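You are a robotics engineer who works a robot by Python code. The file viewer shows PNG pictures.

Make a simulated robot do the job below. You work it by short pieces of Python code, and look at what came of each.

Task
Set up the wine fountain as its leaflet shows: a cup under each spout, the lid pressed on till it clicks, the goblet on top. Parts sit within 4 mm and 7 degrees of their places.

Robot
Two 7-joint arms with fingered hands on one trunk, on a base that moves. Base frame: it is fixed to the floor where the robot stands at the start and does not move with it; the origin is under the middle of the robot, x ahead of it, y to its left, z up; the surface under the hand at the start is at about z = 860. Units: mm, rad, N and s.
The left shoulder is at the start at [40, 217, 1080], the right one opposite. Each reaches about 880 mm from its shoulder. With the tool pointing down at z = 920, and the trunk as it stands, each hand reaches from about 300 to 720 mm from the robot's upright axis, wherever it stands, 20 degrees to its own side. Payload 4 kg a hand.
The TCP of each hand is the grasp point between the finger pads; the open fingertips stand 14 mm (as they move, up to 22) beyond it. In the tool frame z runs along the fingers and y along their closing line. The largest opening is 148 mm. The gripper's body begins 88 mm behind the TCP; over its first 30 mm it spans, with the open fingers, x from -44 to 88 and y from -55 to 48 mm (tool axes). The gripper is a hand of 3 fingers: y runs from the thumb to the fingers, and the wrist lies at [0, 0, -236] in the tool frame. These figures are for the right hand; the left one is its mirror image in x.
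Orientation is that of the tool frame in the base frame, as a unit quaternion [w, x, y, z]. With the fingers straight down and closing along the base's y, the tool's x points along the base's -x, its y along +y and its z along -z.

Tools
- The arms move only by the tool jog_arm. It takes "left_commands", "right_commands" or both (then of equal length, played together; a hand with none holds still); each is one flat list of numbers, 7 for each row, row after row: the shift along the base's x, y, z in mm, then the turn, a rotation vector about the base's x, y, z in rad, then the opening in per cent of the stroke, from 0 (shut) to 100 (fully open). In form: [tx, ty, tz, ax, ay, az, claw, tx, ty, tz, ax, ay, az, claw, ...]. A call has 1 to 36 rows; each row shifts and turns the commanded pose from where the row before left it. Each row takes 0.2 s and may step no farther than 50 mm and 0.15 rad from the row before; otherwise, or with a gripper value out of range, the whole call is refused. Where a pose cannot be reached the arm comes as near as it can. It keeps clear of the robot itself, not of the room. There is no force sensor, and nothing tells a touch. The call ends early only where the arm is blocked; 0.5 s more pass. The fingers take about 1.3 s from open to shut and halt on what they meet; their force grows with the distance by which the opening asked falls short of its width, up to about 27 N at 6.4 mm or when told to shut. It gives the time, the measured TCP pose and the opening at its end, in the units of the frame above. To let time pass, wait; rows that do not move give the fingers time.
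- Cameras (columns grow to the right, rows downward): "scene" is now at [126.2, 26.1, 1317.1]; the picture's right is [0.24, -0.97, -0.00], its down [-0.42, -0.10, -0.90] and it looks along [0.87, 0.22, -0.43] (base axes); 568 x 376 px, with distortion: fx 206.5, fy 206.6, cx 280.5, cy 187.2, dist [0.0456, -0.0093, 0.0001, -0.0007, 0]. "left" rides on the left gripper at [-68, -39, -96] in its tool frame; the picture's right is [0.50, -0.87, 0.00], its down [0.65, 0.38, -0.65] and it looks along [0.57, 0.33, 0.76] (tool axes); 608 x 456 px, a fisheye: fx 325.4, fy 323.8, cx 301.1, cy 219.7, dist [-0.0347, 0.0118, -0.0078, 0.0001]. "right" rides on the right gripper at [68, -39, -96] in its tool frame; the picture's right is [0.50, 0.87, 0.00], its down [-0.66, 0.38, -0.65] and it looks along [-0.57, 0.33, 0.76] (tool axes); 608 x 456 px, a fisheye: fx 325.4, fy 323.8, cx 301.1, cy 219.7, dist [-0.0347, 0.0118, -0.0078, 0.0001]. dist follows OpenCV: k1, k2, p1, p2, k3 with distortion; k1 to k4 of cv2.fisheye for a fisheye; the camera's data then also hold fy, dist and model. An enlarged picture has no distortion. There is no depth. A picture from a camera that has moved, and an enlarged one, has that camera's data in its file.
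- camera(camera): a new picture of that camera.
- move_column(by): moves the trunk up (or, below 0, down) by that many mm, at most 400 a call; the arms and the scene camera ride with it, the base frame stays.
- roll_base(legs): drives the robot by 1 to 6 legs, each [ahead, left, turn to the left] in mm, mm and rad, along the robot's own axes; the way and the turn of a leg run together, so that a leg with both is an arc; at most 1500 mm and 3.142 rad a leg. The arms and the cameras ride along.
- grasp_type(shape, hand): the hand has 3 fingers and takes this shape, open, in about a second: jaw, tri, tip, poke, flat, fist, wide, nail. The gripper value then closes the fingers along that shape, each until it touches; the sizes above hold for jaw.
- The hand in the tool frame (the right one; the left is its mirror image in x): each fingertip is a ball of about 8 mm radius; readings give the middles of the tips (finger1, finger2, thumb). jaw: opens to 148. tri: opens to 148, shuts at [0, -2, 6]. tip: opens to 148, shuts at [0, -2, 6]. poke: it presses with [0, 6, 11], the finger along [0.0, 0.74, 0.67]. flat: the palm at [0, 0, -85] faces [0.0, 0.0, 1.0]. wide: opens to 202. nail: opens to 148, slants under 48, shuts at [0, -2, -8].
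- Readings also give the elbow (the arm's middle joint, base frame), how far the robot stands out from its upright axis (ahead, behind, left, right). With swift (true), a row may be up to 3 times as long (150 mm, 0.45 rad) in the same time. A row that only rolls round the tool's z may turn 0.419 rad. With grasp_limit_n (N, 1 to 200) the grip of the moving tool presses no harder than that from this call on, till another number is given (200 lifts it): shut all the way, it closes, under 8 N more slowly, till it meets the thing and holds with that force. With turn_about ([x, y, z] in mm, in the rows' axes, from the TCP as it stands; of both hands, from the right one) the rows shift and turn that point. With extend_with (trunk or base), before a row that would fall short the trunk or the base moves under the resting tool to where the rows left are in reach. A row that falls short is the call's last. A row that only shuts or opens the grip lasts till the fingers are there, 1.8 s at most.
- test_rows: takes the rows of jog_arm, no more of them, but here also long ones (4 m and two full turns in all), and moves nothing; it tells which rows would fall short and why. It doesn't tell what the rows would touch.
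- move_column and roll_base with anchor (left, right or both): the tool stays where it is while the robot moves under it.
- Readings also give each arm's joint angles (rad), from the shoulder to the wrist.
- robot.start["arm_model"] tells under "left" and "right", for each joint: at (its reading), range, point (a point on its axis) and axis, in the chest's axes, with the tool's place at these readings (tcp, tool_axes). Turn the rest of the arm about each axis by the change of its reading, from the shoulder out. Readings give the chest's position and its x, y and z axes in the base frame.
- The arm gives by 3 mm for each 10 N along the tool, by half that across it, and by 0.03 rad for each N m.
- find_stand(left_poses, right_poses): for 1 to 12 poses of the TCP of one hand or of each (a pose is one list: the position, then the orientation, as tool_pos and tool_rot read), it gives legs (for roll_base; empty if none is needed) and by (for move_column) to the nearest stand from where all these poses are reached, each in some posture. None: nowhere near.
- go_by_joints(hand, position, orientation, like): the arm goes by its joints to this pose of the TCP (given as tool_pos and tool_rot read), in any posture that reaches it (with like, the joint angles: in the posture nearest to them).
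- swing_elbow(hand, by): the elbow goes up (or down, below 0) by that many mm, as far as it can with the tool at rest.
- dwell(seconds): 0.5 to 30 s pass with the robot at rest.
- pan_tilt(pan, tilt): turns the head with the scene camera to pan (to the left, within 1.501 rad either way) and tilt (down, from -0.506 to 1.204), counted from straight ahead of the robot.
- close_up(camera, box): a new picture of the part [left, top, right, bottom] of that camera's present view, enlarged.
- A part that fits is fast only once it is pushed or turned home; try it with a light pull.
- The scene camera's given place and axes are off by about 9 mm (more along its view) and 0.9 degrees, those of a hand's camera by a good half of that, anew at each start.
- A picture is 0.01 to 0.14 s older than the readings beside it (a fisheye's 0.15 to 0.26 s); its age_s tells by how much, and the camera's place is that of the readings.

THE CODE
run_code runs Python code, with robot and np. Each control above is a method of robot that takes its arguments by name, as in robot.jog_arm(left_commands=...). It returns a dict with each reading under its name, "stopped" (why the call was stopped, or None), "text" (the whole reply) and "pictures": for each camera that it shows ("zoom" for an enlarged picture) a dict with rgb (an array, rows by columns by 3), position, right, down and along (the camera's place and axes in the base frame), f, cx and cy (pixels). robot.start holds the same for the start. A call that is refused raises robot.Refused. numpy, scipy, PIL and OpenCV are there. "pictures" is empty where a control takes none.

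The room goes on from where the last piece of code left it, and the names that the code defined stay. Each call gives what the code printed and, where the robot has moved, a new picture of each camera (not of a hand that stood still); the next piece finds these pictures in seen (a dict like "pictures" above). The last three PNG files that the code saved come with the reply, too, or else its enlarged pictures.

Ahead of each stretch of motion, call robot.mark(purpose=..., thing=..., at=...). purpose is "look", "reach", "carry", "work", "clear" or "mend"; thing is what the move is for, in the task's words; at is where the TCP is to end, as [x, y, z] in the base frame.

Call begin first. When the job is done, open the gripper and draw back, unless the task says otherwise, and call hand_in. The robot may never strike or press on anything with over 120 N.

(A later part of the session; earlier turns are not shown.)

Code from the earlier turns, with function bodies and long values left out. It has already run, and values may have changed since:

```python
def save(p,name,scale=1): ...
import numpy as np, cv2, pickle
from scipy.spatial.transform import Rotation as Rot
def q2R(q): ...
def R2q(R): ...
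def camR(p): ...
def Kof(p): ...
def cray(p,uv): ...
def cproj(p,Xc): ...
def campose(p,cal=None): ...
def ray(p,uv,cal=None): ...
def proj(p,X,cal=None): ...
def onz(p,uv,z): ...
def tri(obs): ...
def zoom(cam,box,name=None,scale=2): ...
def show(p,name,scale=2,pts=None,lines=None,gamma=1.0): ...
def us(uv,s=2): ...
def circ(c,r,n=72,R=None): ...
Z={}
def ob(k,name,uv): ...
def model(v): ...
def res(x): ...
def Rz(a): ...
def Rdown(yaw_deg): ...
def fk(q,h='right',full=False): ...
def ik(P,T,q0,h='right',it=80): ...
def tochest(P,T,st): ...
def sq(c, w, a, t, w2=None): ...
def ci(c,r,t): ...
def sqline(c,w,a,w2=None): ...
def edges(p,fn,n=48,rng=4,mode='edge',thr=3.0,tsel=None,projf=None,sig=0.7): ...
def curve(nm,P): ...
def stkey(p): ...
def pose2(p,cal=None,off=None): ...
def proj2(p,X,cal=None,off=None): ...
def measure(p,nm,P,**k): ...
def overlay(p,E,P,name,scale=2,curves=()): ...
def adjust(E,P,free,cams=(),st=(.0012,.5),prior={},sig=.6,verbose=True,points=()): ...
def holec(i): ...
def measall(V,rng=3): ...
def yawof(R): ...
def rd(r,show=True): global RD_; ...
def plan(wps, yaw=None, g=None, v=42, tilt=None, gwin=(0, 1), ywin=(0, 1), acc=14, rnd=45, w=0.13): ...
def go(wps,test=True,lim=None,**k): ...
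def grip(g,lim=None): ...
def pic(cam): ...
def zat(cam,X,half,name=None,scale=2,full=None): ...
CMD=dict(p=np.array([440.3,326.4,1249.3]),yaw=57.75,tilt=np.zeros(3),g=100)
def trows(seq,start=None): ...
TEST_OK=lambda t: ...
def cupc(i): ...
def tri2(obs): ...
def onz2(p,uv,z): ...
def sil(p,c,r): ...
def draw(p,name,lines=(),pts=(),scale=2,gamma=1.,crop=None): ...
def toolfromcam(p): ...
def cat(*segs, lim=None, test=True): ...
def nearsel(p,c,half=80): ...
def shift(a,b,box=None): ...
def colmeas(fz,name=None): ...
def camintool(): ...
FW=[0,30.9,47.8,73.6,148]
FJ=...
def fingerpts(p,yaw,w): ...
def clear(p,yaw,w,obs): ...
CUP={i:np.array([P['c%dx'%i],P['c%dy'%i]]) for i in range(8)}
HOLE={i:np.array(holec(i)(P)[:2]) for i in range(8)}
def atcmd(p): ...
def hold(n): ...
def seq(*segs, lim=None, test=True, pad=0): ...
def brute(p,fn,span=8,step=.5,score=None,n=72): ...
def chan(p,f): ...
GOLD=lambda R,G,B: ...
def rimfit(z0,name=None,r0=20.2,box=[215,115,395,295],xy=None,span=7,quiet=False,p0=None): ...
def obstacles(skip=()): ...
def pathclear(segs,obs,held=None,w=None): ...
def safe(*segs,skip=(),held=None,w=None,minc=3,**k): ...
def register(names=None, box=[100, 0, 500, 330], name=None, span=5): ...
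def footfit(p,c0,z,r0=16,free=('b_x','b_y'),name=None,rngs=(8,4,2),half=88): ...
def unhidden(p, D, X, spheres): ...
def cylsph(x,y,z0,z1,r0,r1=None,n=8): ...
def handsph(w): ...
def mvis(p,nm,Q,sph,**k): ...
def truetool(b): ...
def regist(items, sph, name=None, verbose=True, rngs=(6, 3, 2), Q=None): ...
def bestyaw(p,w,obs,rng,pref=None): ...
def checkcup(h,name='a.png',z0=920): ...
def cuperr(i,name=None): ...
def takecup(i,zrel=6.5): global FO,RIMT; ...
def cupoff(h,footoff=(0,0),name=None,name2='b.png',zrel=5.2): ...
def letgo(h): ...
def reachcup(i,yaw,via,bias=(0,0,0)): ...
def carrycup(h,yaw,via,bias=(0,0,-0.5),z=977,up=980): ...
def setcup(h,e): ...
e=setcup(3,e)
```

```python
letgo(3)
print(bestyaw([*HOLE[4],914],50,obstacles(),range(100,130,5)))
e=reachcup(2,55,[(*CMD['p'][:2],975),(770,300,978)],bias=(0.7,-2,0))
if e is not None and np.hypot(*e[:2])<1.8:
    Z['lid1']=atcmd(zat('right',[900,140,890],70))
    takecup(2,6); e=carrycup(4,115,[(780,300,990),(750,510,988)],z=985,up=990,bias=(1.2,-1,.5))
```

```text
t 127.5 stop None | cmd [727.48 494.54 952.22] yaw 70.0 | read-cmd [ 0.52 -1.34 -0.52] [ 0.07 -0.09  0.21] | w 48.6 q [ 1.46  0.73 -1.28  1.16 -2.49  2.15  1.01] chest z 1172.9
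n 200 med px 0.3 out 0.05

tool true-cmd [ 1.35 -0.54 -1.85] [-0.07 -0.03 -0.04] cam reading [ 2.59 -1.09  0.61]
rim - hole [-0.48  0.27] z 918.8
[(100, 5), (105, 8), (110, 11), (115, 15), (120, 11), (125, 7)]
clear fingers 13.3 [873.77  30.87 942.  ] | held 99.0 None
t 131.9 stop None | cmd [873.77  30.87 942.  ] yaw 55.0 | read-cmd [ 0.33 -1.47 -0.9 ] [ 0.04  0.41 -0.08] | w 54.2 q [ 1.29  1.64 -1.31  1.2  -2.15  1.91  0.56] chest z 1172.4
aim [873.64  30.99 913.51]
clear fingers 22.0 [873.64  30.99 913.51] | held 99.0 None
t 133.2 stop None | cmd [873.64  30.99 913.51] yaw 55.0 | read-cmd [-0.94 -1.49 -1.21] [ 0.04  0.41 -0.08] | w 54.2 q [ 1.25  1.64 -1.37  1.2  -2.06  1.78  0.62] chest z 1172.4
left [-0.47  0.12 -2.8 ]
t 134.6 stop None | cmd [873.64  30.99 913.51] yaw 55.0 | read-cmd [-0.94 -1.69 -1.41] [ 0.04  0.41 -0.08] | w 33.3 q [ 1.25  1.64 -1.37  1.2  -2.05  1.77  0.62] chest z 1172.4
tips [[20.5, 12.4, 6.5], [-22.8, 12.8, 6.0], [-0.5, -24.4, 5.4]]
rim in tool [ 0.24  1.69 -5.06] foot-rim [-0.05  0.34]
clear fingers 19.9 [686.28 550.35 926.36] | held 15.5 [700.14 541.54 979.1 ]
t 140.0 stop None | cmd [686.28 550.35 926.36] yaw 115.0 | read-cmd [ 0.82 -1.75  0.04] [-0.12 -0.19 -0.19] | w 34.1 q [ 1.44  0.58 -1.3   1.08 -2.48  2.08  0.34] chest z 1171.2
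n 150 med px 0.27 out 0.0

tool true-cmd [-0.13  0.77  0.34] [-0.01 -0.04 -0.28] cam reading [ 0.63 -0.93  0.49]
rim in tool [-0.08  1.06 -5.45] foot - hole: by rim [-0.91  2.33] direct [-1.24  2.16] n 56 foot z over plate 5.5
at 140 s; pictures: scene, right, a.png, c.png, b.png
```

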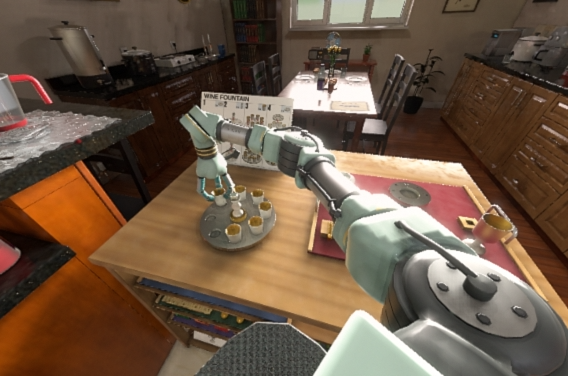

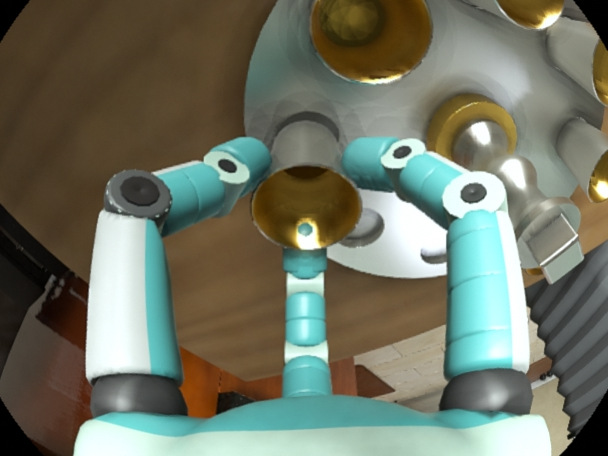

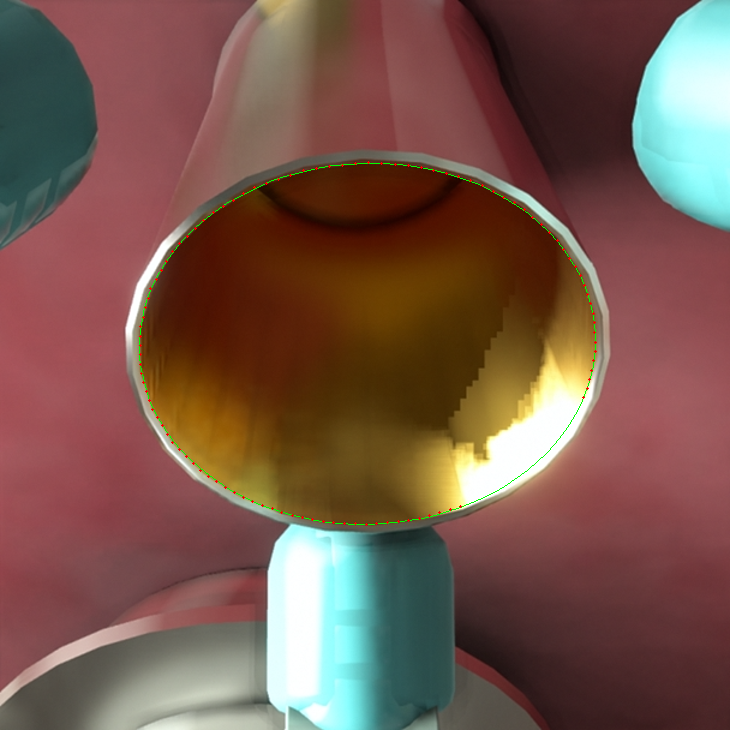

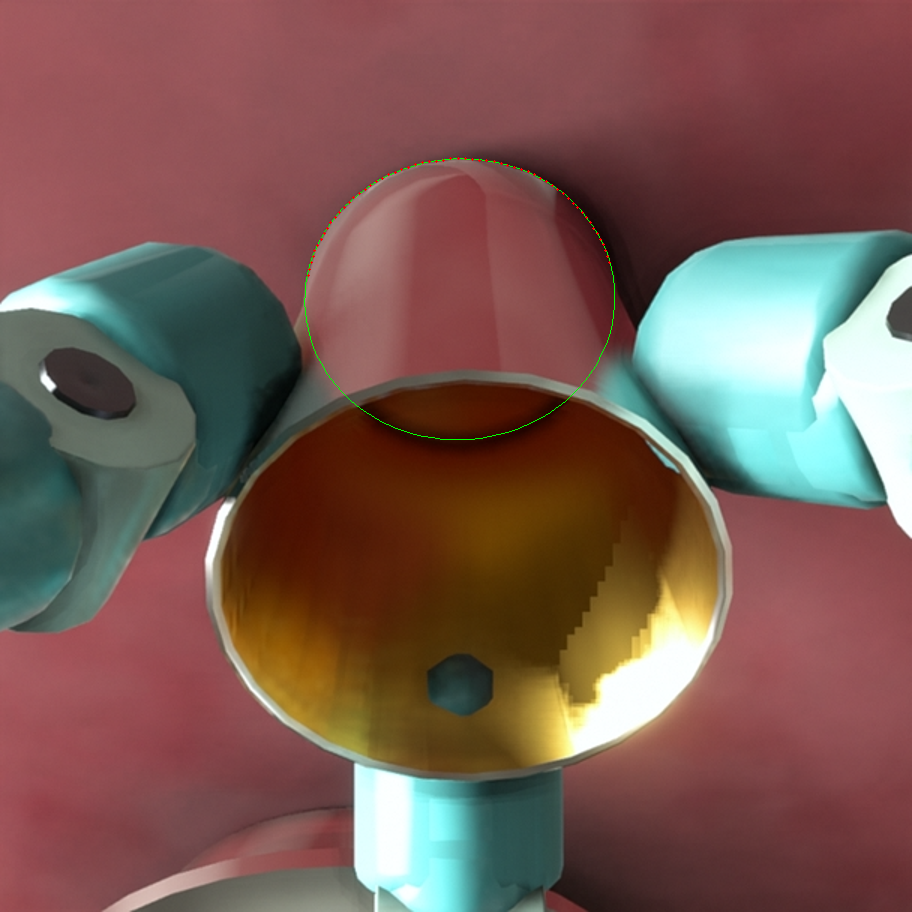

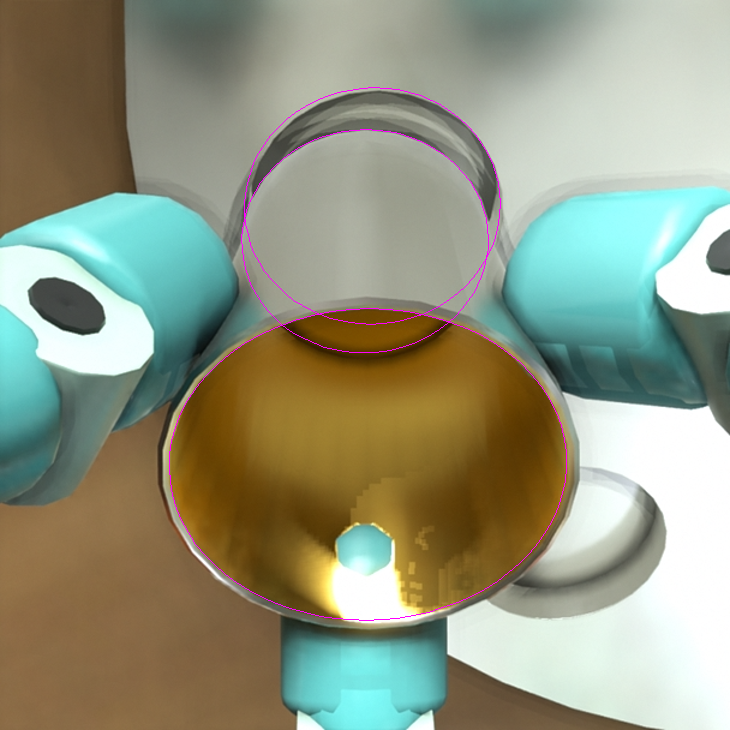

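```python
e=setcup(4,e)
if e[2]<-5:
    letgo(4)
    print(bestyaw([*HOLE[5],914],50,obstacles(),range(25,60,5)))
    e=reachcup(0,40,[(*CMD['p'][:2],985),(745,500,985),(745,380,980)],bias=(0.5,-2,0))
```

```text
t 141.3 stop None | cmd [687.4  548.13 922.83] yaw 115.0 | read-cmd [ 0.9  -1.53  0.57] [-0.12 -0.19 -0.19] | w 34.7 q [ 1.43  0.59 -1.29  1.08 -2.48  2.07  0.34] chest z 1171.2
n 132 med px 0.27 out 0.0

tool true-cmd [ 0.61  0.65 -0.09] [-0.04 -0.15 -0.11] cam reading [ 0.56  0.73 -0.27]
rim in tool [-0.04  1.31 -5.37] foot - hole: by rim [ 0.74 -0.16] direct [1.16 0.01] n 56 foot z over plate 1.5
t 142.8 stop None | cmd [686.79 548.16 913.9 ] yaw 115.0 | read-cmd [ 0.31 -1.26  0.3 ] [-0.16 -0.04  0.16] | w 34.6 q [ 1.41  0.58 -1.29  1.08 -2.47  2.06  0.34] chest z 1171.2
n 129 med px 0.24 out 0.0

tool true-cmd [0.49 1.05 0.97] [-0.07 -0.16 -0.14] cam reading [ 1.56 -0.6   0.69]
rim in tool [ 0.33  1.23 -5.9 ] foot - hole: by rim [ 0.24 -0.03] direct [-1.18  0.76] n 18 foot z over plate -6.1
t 145.1 stop None | cmd [686.79 548.16 953.9 ] yaw 115.0 | read-cmd [ 0.01 -1.06  0.  ] [-0.16 -0.04  0.32] | w 49.1 q [ 1.48  0.59 -1.29  1.08 -2.5   2.15  0.29] chest z 1173.1
n 196 med px 0.29 out 0.01

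tool true-cmd [ 0.79  0.01 -1.29] [-0.11 -0.13  0.01] cam reading [ 0.13 -0.61  0.25]
rim - hole [0.31 0.03] z 918.6
[(25, 5), (30, 8), (35, 11), (40, 15), (45, 11), (50, 7), (55, 4)]
clear fingers 13.3 [712.26 134.92 942.  ] | held 99.0 None
t 150.8 stop None | cmd [712.26 134.92 942.  ] yaw 40.0 | read-cmd [ 0.74  0.68 -0.2 ] [-0.15  0.07  0.13] | w 53.9 q [ 1.16  1.75 -1.21  2.01 -2.09  1.81  1.58] chest z 1170.9
aim [711.36 134.3  912.66]
clear fingers 22.4 [711.36 134.3  912.66] | held 99.0 None
t 152.1 stop None | cmd [711.36 134.3  912.66] yaw 40.0 | read-cmd [ 1.74 -0.4  -0.76] [-0.11 -0.04  0.13] | w 53.9 q [ 1.13  1.75 -1.28  2.01 -2.08  1.69  1.64] chest z 1170.9
left [ 0.11 -0.49 -1.32]
at 152 s; pictures: scene, right, b.png, a.png
```

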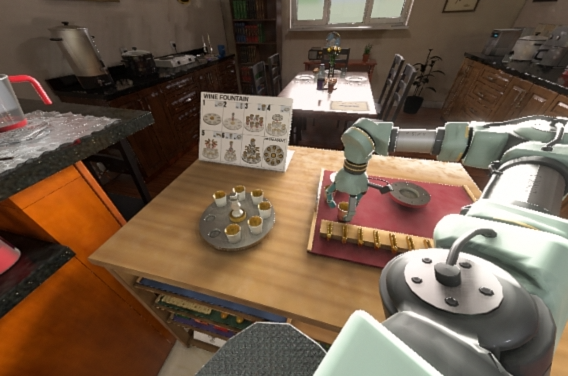

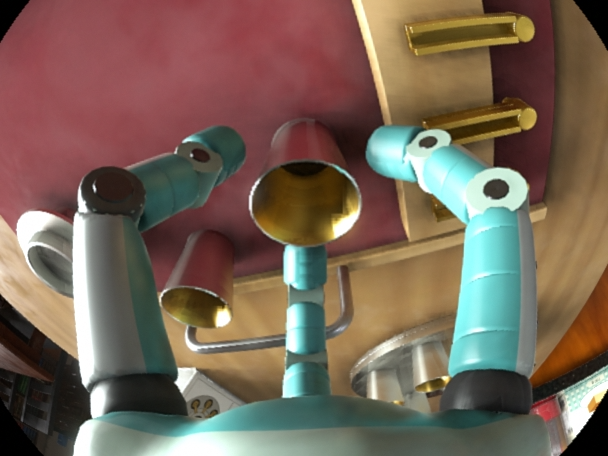

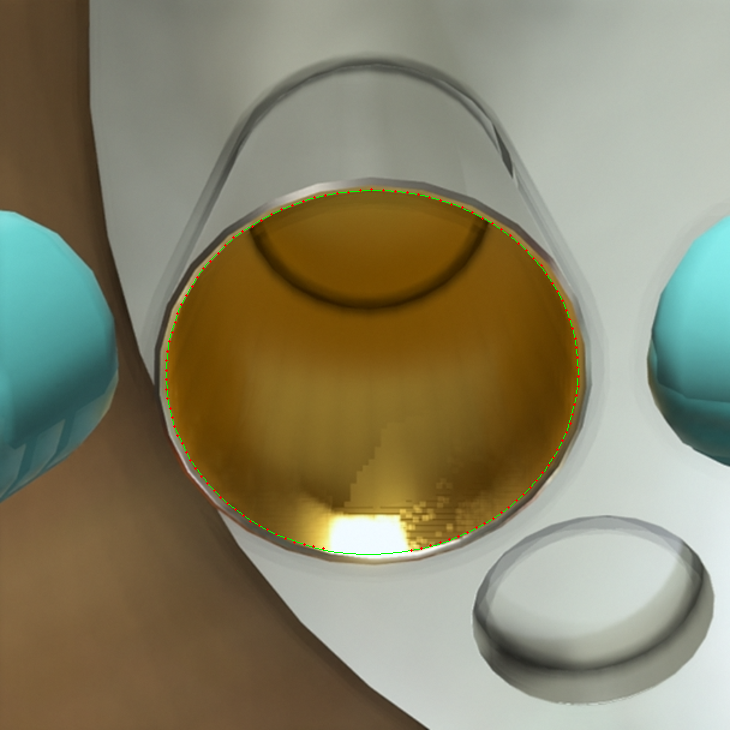

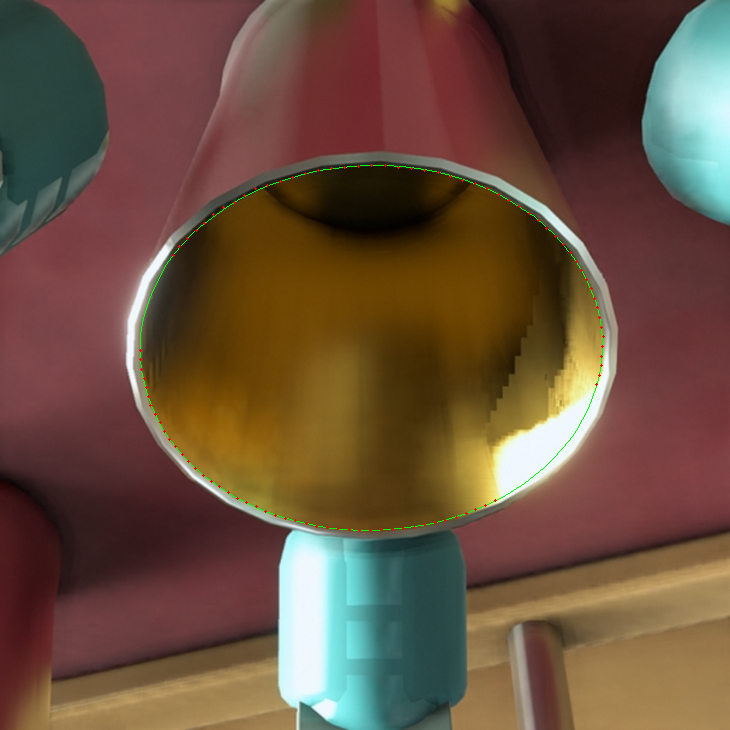

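```python
Z['sp_a']=atcmd(zoom('right',[390,0,550,150])); Z['sp_s']=zat('scene',[625,110,895],42)
takecup(0,5.5); e=carrycup(5,40,[(550,380,985),(560,520,985)],z=985,up=985,bias=(.7,0,.3))
show(Z['sp_a'],'a.png',1.6); show(Z['sp_s'],'c.png',2)
```

```text
t 153.3 stop None | cmd [711.36 134.3  912.66] yaw 40.0 | read-cmd [ 1.84 -0.6  -0.96] [-0.15  0.07  0.13] | w 34.1 q [ 1.13  1.75 -1.28  2.01 -2.08  1.69  1.64] chest z 1170.8
tips [[22.3, 11.5, 6.3], [-21.7, 12.5, 5.3], [0.0, -25.1, 5.4]]
rim in tool [ 0.92  1.21 -6.31] foot-rim [0.47 0.43]
clear fingers 17.8 [617.64 556.23 925.31] | held 12.0 [670.4  196.66 985.  ]
t 158.3 stop None | cmd [617.64 556.23 925.31] yaw 40.0 | read-cmd [-0.34  0.57  0.29] [0.22 0.08 0.13] | w 34.4 q [ 1.41  0.57 -1.3   1.31 -2.47  2.1   1.87] chest z 1174.0
n 150 med px 0.4 out 0.05

tool true-cmd [ 0.91  1.24 -0.32] [0.08 0.24 0.23] cam reading [ 1.03  0.89 -1.02]
rim in tool [ 0.76  1.59 -7.2 ] foot - hole: by rim [0.11 1.62] direct [0.04 1.63] n 55 foot z over plate 5.3
at 158 s; pictures: scene, right, b.png, a.png, c.png
```

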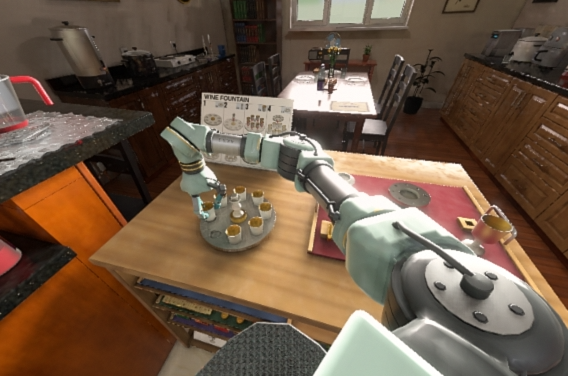

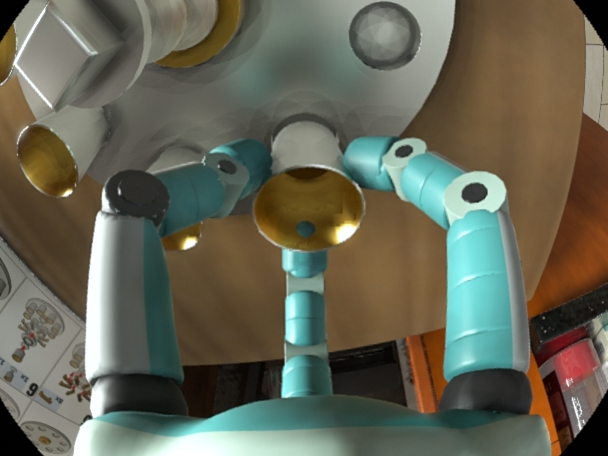

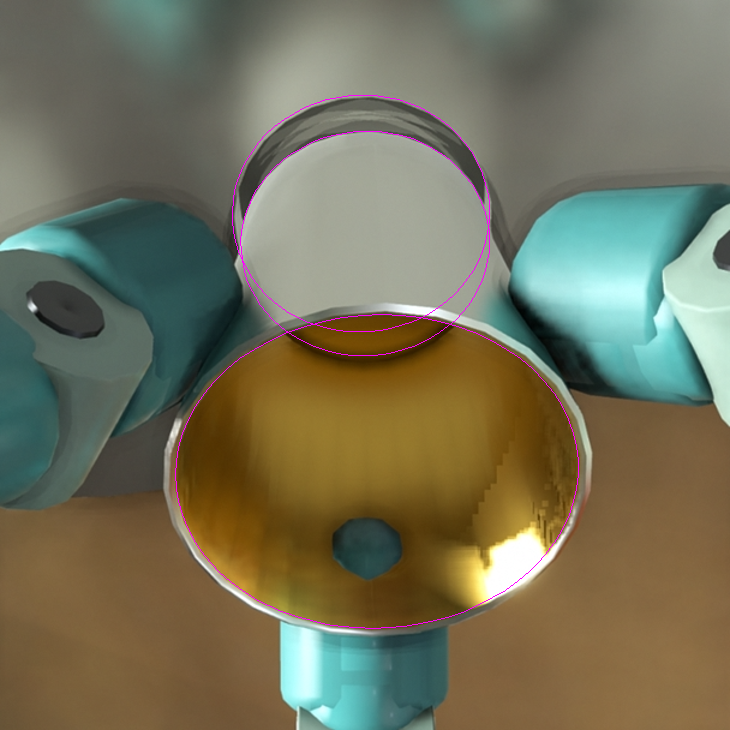

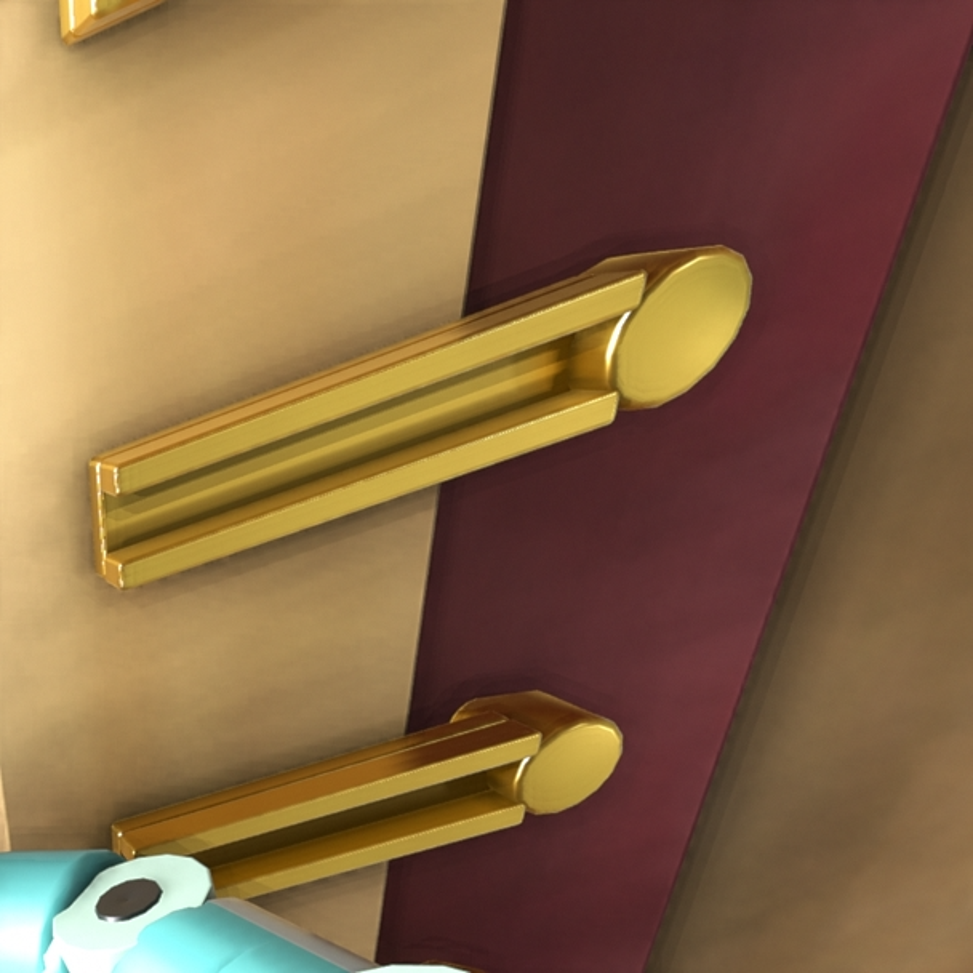

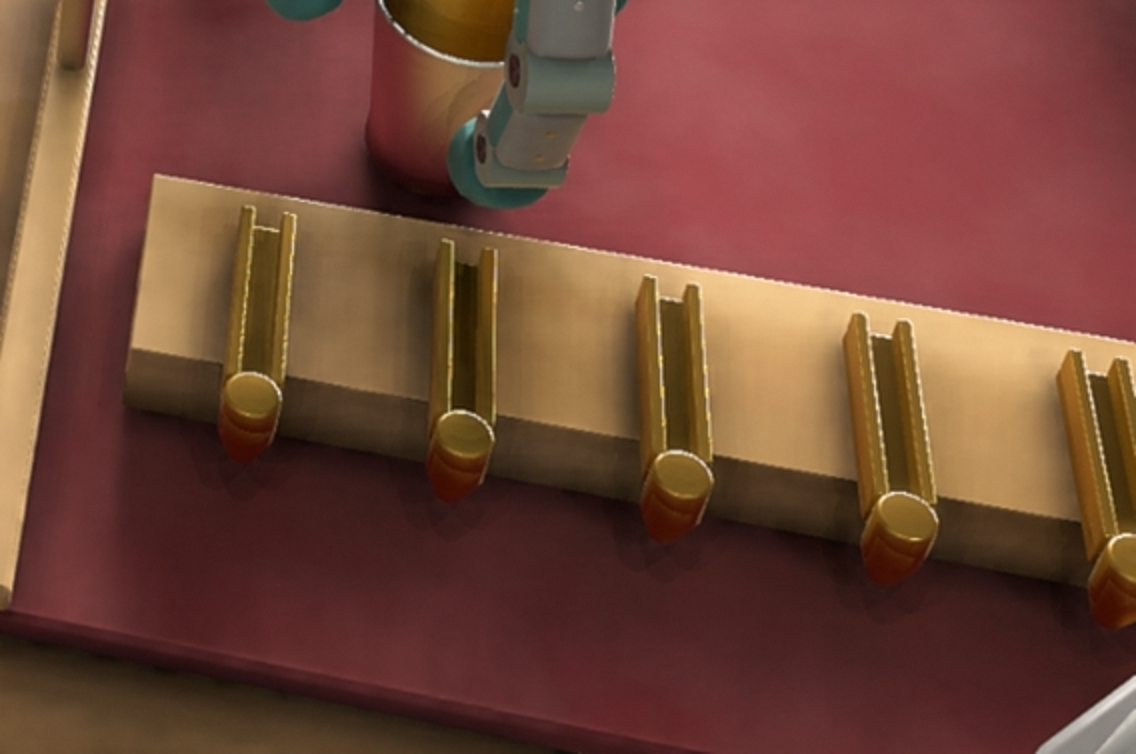

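```python
e=setcup(5,e)
if e[2]<-5:
    letgo(5)
FIX=[(674,-212,32,974),(845.5,-83.6,63,902),(900,140,45,897),(641.3,470.2,17,962),(641.3,470.2,13,974)]+[(x,221-(x-720)*.026,4.5,926) for x in range(720,821,5)]+[(x,-288,5,928) for x in range(700,810,10)]
print(bestyaw([*CUP[1],913],55,obstacles([('c',1)]),range(0,150,5)))
print(bestyaw([*HOLE[6],914],49,obstacles(),range(30,95,3)))
```

```text
t 159.4 stop None | cmd [617.58 554.61 921.99] yaw 40.0 | read-cmd [ 0.52 -1.41 -1.19] [0.22 0.08 0.13] | w 34.4 q [ 1.4   0.58 -1.3   1.32 -2.47  2.1   1.87] chest z 1174.0
n 133 med px 0.41 out 0.04

tool true-cmd [ 2.47 -0.1   0.07] [0.1  0.21 0.2 ] cam reading [ 1.52 -1.91  0.14]
rim in tool [ 0.78  1.58 -7.23] foot - hole: by rim [ 1.6  -1.37] direct [ 1.54 -1.32] n 56 foot z over plate 2.4
t 160.3 stop None | cmd [616.02 555.95 921.57] yaw 40.0 | read-cmd [ 1.88 -1.05 -0.67] [0.22 0.08 0.13] | w 34.7 q [ 1.4   0.58 -1.3   1.32 -2.47  2.1   1.88] chest z 1174.0
n 136 med px 0.38 out 0.04

tool true-cmd [ 2.68 -0.61 -0.17] [0.1  0.21 0.18] cam reading [ 2.74 -0.45  0.28]
rim in tool [ 0.48  1.93 -6.87] foot - hole: by rim [ 0.24 -0.07] direct [ 0.1  -0.61] n 56 foot z over plate 1.6
t 161.7 stop None | cmd [615.93 556.2  912.6 ] yaw 40.0 | read-cmd [ 0.07 -1.7   0.4 ] [ 0.25 -0.03  0.13] | w 33.8 q [ 1.38  0.58 -1.3   1.32 -2.48  2.08  1.89] chest z 1174.0
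n 135 med px 0.43 out 0.03

tool true-cmd [ 1.97 -0.17  0.34] [0.18 0.19 0.16] cam reading [ 1.77 -0.11  0.59]
rim in tool [ 0.8   1.46 -7.08] foot - hole: by rim [-0.5   0.04] direct [0.84 1.93] n 36 foot z over plate -6.8
t 164.1 stop None | cmd [615.93 556.2  952.6 ] yaw 40.0 | read-cmd [-0.23 -1.   -0.8 ] [0.22 0.08 0.13] | w 49.1 q [ 1.46  0.58 -1.32  1.32 -2.45  2.15  1.85] chest z 1174.0
n 146 med px 0.32 out 0.05

tool true-cmd [ 2.24 -0.98 -1.59] [0.17 0.3  0.14] cam reading [ 1.85 -0.91  0.7 ]
rim - hole [-0.77 -0.9 ] z 919.2
[(0, 0), (5, 1), (10, -2), (15, -6), (20, -10), (25, -10), (30, -10), (35, -9), (40, -9), (45, -9), (50, -9), (55, -9), (60, -9), (65, -9), (70, -9), (75, -9), (80, -9), (85, -10), (90, -10), (95, -10), (100, -10), (105, -10), (110, -7), (115, -3), (120, 0), (125, 1), (130, -2), (135, -6), (140, -10), (145, -10)]
[(30, 0), (33, 2), (36, 4), (39, 6), (42, 8), (45, 9), (48, 7), (51, 5), (54, 4), (57, 4), (60, 3), (63, 4), (66, 4), (69, 5), (72, 6), (75, 8), (78, 9), (81, 7), (84, 5), (87, 2), (90, 1), (93, 0)]
at 164 s; pictures: scene, right, a.png, b.png
```

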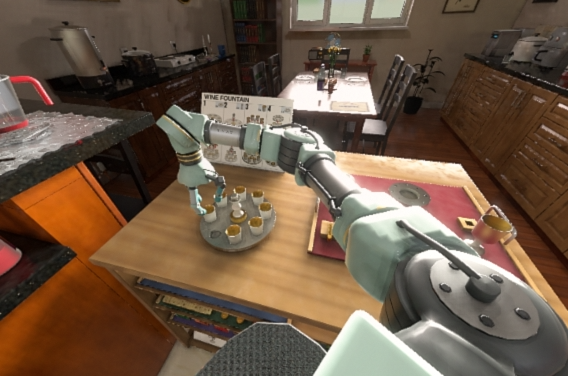

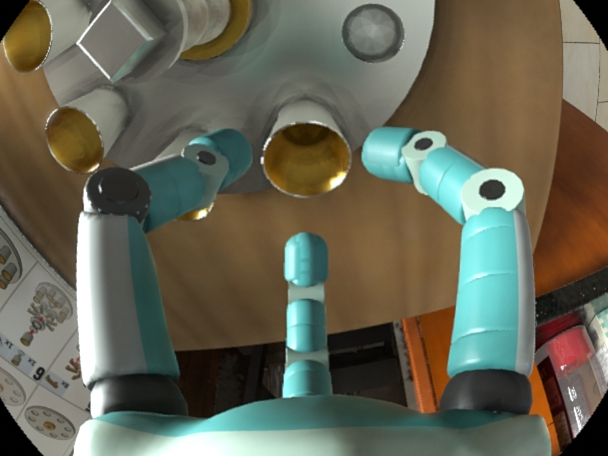

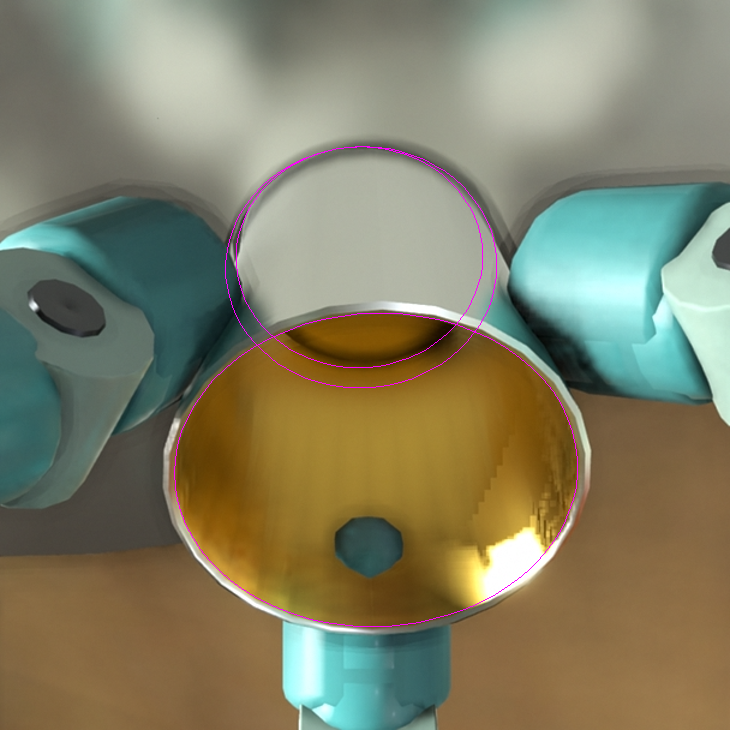

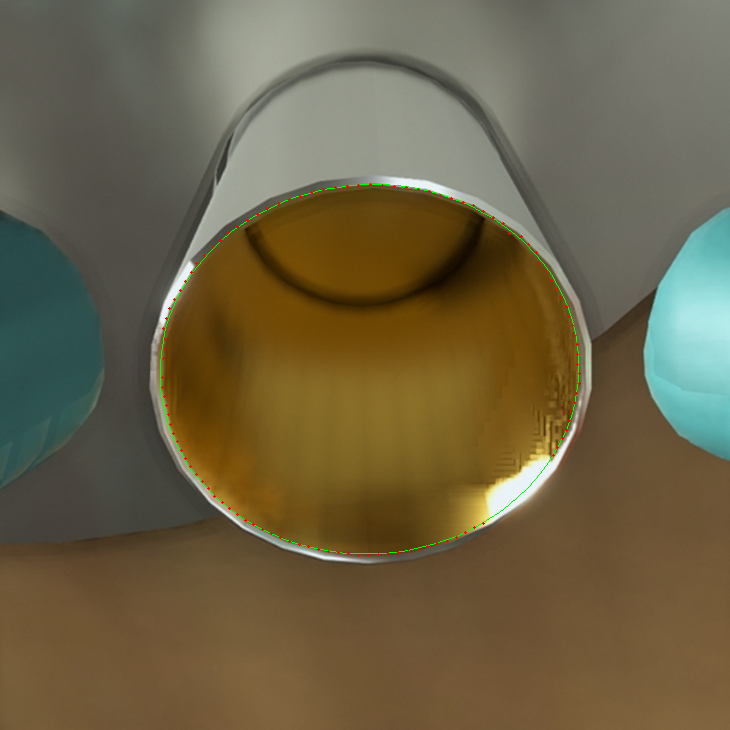

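```python
def lineplane(p,a,b):
    R,C=pose2(p); d=cray(p,[a,b])@R.T; n=np.cross(d[0],d[1]); return n/np.linalg.norm(n),C
pl=[lineplane(Z['r7'],us((400,856),1.6),us((590,876),1.6)),lineplane(Z['s8'],us((176,312),2.5),us((240,175),2.5)),lineplane(Z['r2'],us((290,852)),us((420,757))),lineplane(Z['s1'],us((312,235)),us((360,157)))]
for x in (740,770,800):
    A=np.array([n[1:] for n,C in pl]); b=np.array([n@C-n[0]*x for n,C in pl]); s=np.linalg.lstsq(A,b,rcond=None)[0]; print(x,s,A@s-b)
print('leg',tri2([(Z['r7'],us((389,745),1.6)),(Z['s8'],us((252,255),2.5)),(Z['s1'],us((372,222)))]))
R,C=pose2(Z['r7']); print('radius',np.linalg.norm(C-[770,220,922])*9.5/1.6/Z['r7']['f']*.85)
```

```text
740 [222.7  921.52] [ 0.32 -0.15 -0.49 -0.05]
770 [220.75 922.53] [ 0.27 -0.21 -0.38  0.06]
800 [218.8  923.54] [ 0.21 -0.26 -0.27  0.17]
leg (array([824.6 , 217.96, 876.94]), [0.53, 0.65, 0.16])
radius 3.9110439430482087
at 164 s; pictures: none, as the robot has not moved
```

```python
def fingerptsR(p,R,w):
    j=[np.interp(w,FW,FJ[:,i]) for i in range(4)]; ch=np.array([[w/2+8,6,8],[j[0],j[1],8.8],[j[2],j[3],10],[46,-91,11]])
    S=np.concatenate([np.linspace(ch[i],ch[i+1],8) for i in range(3)]); out=[]
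    for az in (30,150,270):
        a=np.radians(az); e=np.array([np.cos(a),np.sin(a),0]); n=np.array([-e[1],e[0],0])
        for l in (-3,3): out.append(np.c_[(np.outer(S[:,0],e)+l*n+np.outer(S[:,1],[0,0,1]))@R.T+p,S[:,2]])
    return np.concatenate(out)
H=np.array([[x,220.7-(x-770)*.029,922.5] for x in np.arange(722,825,2.)]+[[824.6,218,z] for z in np.arange(880,922,2.)])
def hclear(p,R,w):
    F=fingerptsR(np.array(p),R,w); return (np.linalg.norm(F[:,None,:3]-H[None],axis=2)-F[:,3:4]-4).min()
for tl in (0,6,9,12):
    for z in (913,916):
        o=[]
        for y in (118,121,124,127,130):
            R=Rot.from_rotvec([np.radians(tl),0,0]).as_matrix()@Rdown(y); p=np.r_[CUP[1],z-6]-R@[0,0,6]
            o.append(round(min(hclear(p+[0,0,dz],R,52) for dz in (0,5,10,15,20)),1))
        print(tl,z,o)
```

```text
0 913 [np.float64(-0.1), np.float64(0.8), np.float64(-1.6), np.float64(-3.9), np.float64(-6.1)]
0 916 [np.float64(0.8), np.float64(1.1), np.float64(-1.1), np.float64(-3.2), np.float64(-5.2)]
6 913 [np.float64(2.7), np.float64(2.3), np.float64(0.2), np.float64(-1.9), np.float64(-3.7)]
6 916 [np.float64(3.6), np.float64(2.7), np.float64(0.8), np.float64(-1.0), np.float64(-2.6)]
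9 913 [np.float64(4.1), np.float64(3.1), np.float64(1.2), np.float64(-0.7), np.float64(-2.3)]
9 916 [np.float64(4.8), np.float64(3.6), np.float64(1.8), np.float64(0.1), np.float64(-1.3)]
12 913 [np.float64(5.4), np.float64(4.0), np.float64(2.1), np.float64(0.4), np.float64(-1.1)]
12 916 [np.float64(6.0), np.float64(4.3), np.float64(2.7), np.float64(1.2), np.float64(-0.1)]
at 164 s; pictures: none, as the robot has not moved
```

```python
def Rfull(yaw,tilt): return Rot.from_rotvec(np.radians(tilt)).as_matrix()@Rdown(yaw)
FIX=[(674,-212,32,974),(845.5,-83.6,63,902),(900,140,45,897),(641.3,470.2,17,962),(641.3,470.2,13,974)]+[(x,220.7-(x-770)*.029,4,926.5) for x in range(722,825,5)]
R1=Rfull(118,[10,0,0]); GC=np.array([.4,.6,6])+R1.T@[0,0,8.8]
t=np.r_[CUP[1],918.5]-R1@GC; print(t)
robot.mark(purpose='reach',thing='cup',at=[*map(float,t)])
r=safe(([(*CMD['p'][:2],1010),(720,330,1010),(t[0]-.7,t[1]-1,985),(t[0]-.7,t[1]-1,947)],dict(yaw=118,tilt=[10,0,0],g=35.5,rnd=40,ywin=(.15,.8),acc=11)),pad=4)
t,p=cuperr(1,'a.png'); print('aim',t)
draw(p,'b.png',[H],scale=1.2)
```

```text
[794.04 180.05 915.72]
clear fingers 15.8 [793.34 179.05 947.  ] | held 99.0 None
t 170.4 stop None | cmd [793.34 179.05 947.  ] yaw 118.0 | read-cmd [ 0.86 -1.05 -1.5 ] [-0.    0.19 -0.38] | w 50.0 q [ 1.49  1.62 -1.48  1.65 -2.    1.72  0.02] chest z 1175.4
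aim [792.58 181.74 916.11]
at 170 s; pictures: scene, right, a.png, b.png
```

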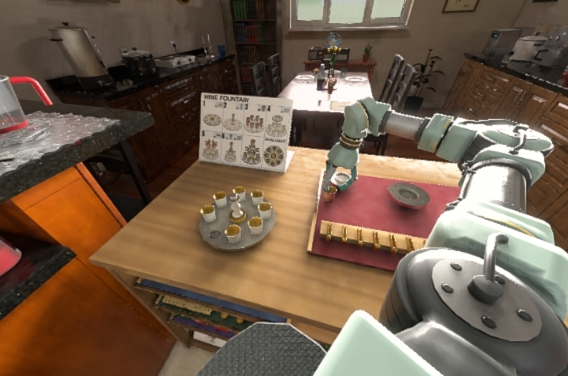

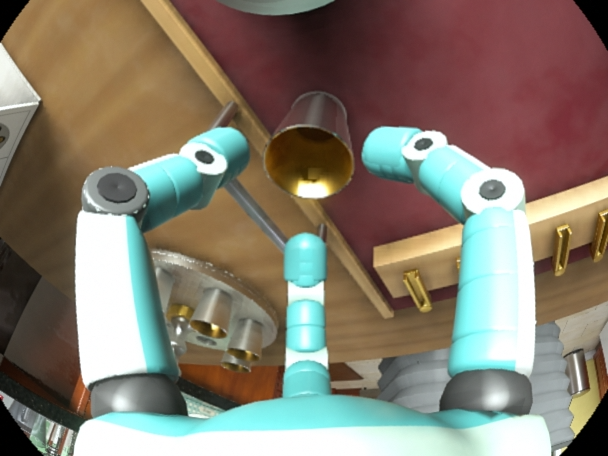

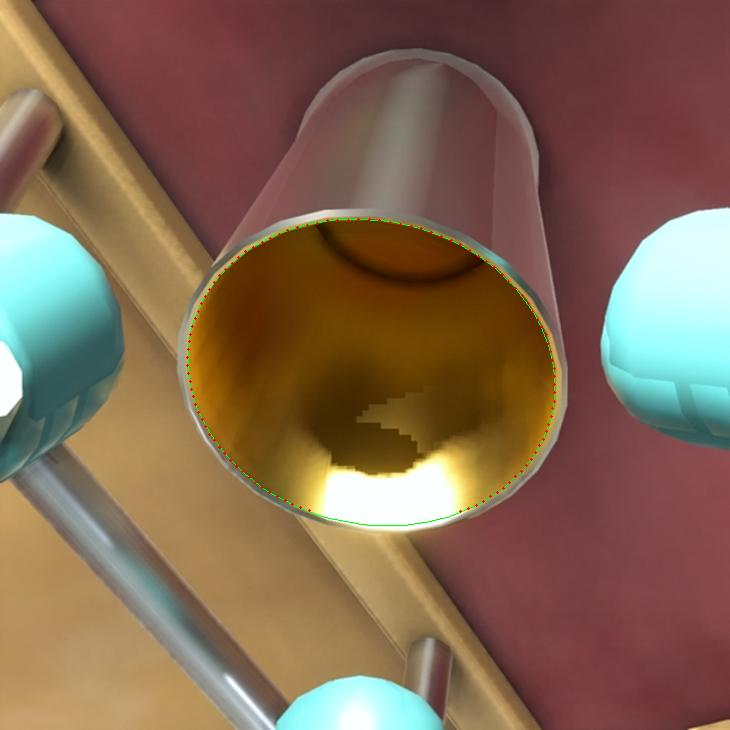

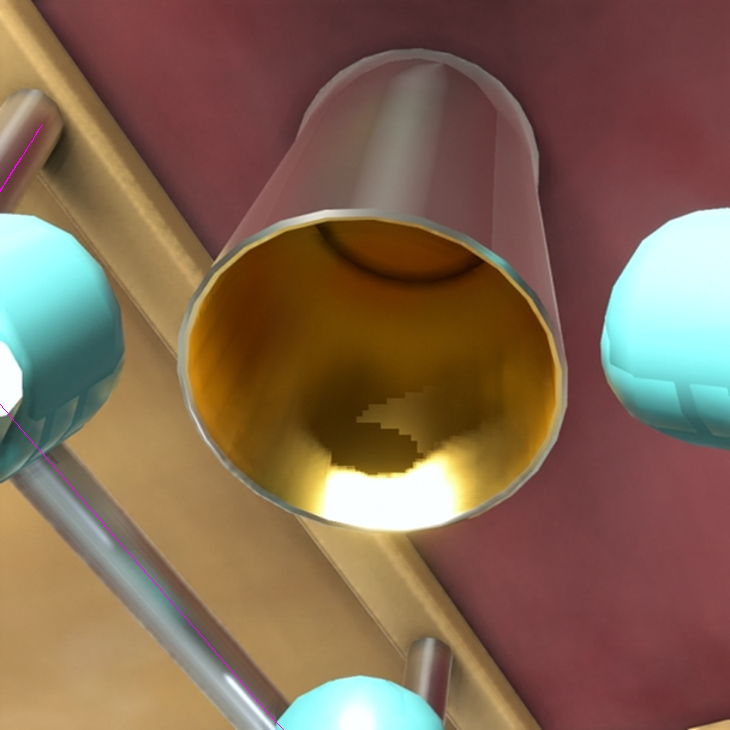

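```python
t=t+[0,-.5,0]
r=seq(([(*t[:2],935),t],dict(v=10,acc=7)),pad=1)
t2,p=cuperr(1,'a.png'); print('left',t2-CMD['p'])
```

```text
t 171.8 stop None | cmd [792.58 181.24 916.11] yaw 118.0 | read-cmd [ 1.72 -0.84 -0.61] [-0.    0.19 -0.38] | w 50.0 q [ 1.43  1.61 -1.52  1.65 -1.95  1.59  0.07] chest z 1175.4
left [-0.09 -0.48 -1.85]
at 172 s; pictures: scene, right, a.png
```

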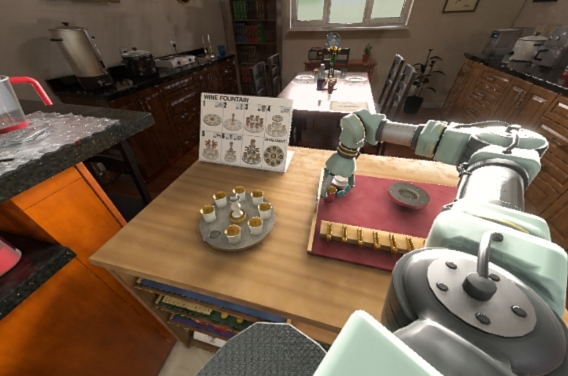

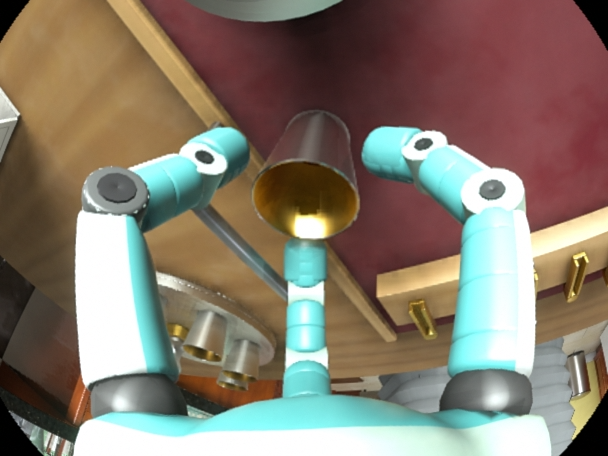

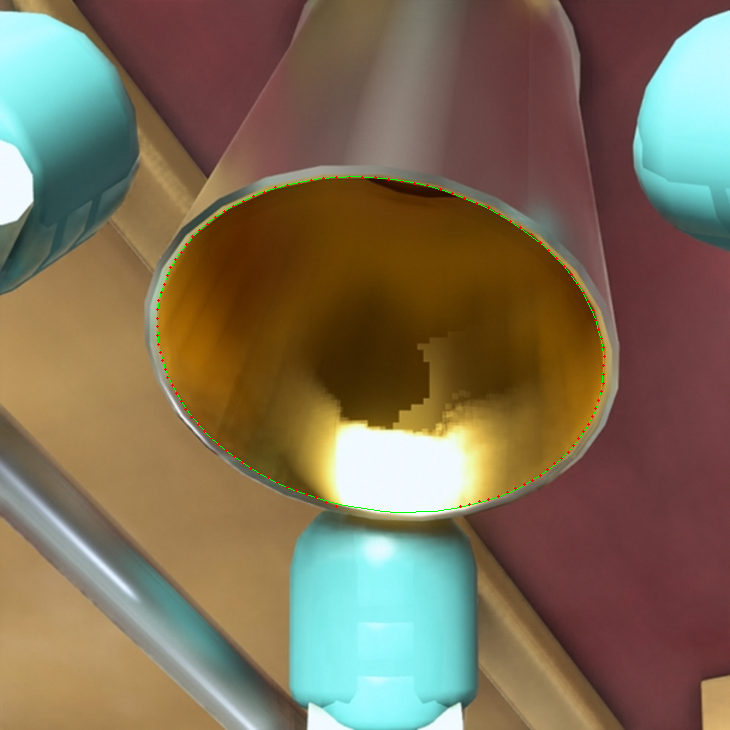

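```python
takecup(1,2.0)
```

```text
t 172.9 stop None | cmd [792.58 181.24 916.11] yaw 118.0 | read-cmd [ 1.72 -0.74 -0.81] [-0.    0.19 -0.38] | w 35.2 q [ 1.43  1.61 -1.52  1.65 -1.95  1.58  0.08] chest z 1175.4
tips [[23.4, 12.4, 5.8], [-21.6, 12.5, 5.8], [-0.3, -26.1, 6.5]]
rim in tool [ 0.44 -0.33 -3.06] foot-rim [-0.73  1.14]
at 173 s; pictures: scene, right, c.png
```

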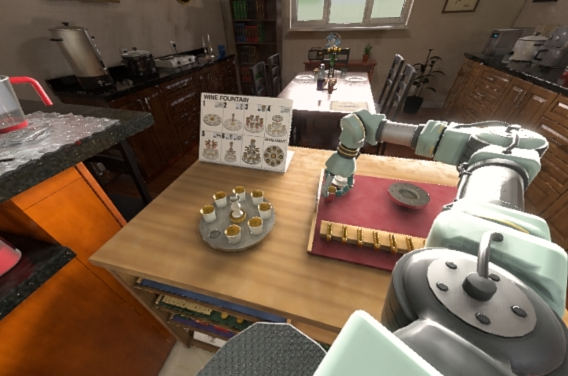

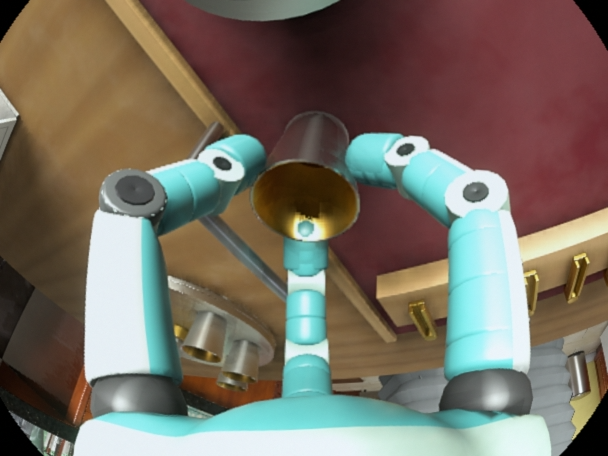

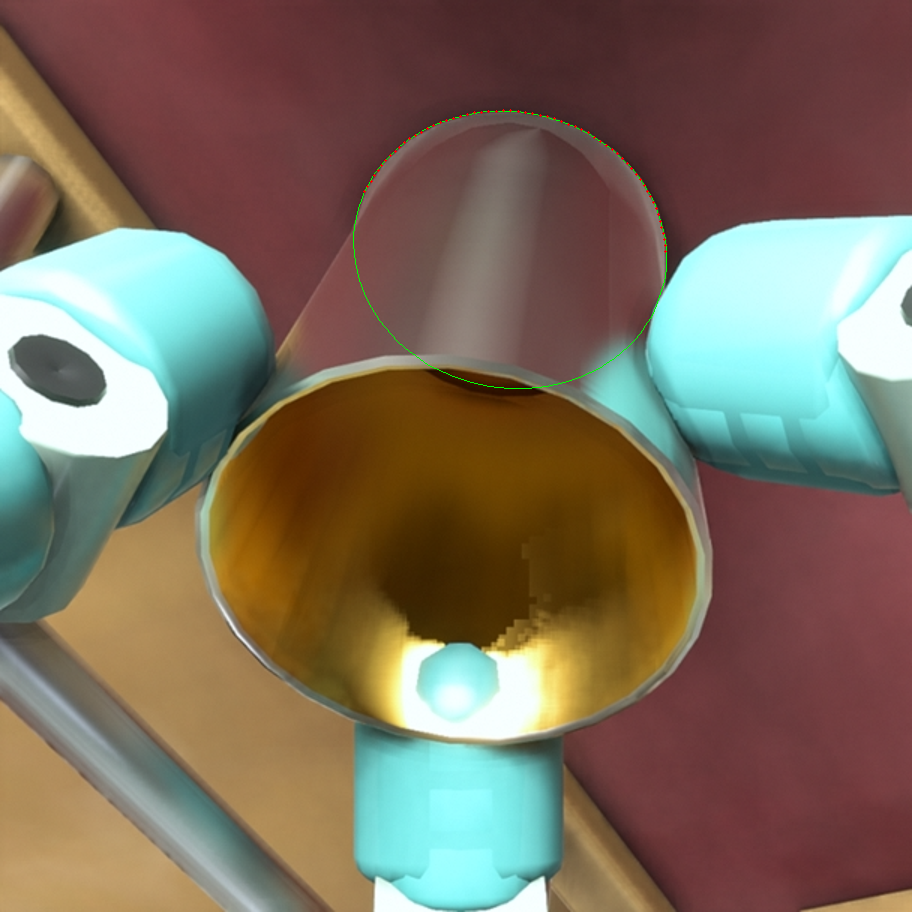

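```python
def clearR(p,R,w,obs):
    F=fingerptsR(np.array(p),R,w); best=99
    for x,y,rr,z in obs:
        dr=np.maximum(np.hypot(F[:,0]-x,F[:,1]-y)-rr,0); dz=np.maximum(F[:,2]-z,0); best=min(best,(np.hypot(dr,dz)-F[:,3]).min())
    return best
def poseh6(y):
    tl=Rz(np.radians(y-118))@[10,0,0]; R=Rfull(y,tl); return tl,R,np.r_[HOLE[6]-(Rz(np.radians(y))@[*FO,0])[:2],919]-R@RIMT
print([(y,round(min(clearR(poseh6(y)[2]+[0,0,dz],poseh6(y)[1],50,obstacles()) for dz in (0,15,30)),1)) for y in range(37,90,4)])
y=47; tl,R,t=poseh6(y); t=t+[0,0,13]-[1.5,0,0]
robot.mark(purpose='carry',thing='cup into the base plate',at=[*map(float,HOLE[6]),916])
r=safe(([(*CMD['p'][:2],995),(560,380,992),(*t[:2],990),t],dict(yaw=y,tilt=tl,rnd=35,ywin=(.15,.8),acc=11)),held=(18,49),w=38,pad=4,minc=0)
zr=(R@RIMT)[2]; e=cupoff(6,FO,zrel=zr)
```

```text
[(37, np.float64(8.0)), (41, np.float64(10.3)), (45, np.float64(12.8)), (49, np.float64(13.8)), (53, np.float64(11.7)), (57, np.float64(10.1)), (61, np.float64(9.1)), (65, np.float64(8.7)), (69, np.float64(7.9)), (73, np.float64(7.9)), (77, np.float64(7.3)), (81, np.float64(4.0)), (85, np.float64(0.7)), (89, np.float64(-2.2))]
clear fingers 2.9 [792.58 181.24 917.29] | held 9.8 [784.08 188.51 984.45]
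t 178.9 stop None | cmd [561.22 514.27 929.03] yaw 47.0 | read-cmd [1.18 0.43 1.27] [-0.13  0.19  0.31] | w 35.4 q [ 1.43  0.66 -1.4   1.79 -2.56  2.11  2.13] chest z 1174.3
n 93 med px 0.25 out 0.01

tool true-cmd [1.57 2.37 0.76] [-0.02  0.07  0.22] cam reading [2.08 0.78 0.6 ]
rim in tool [ 1.77 -1.66 -5.74] foot - hole: by rim [-0.28  0.35] direct [-0.7   1.76] n 19 foot z over plate 7.6
at 179 s; pictures: scene, right, b.png
```

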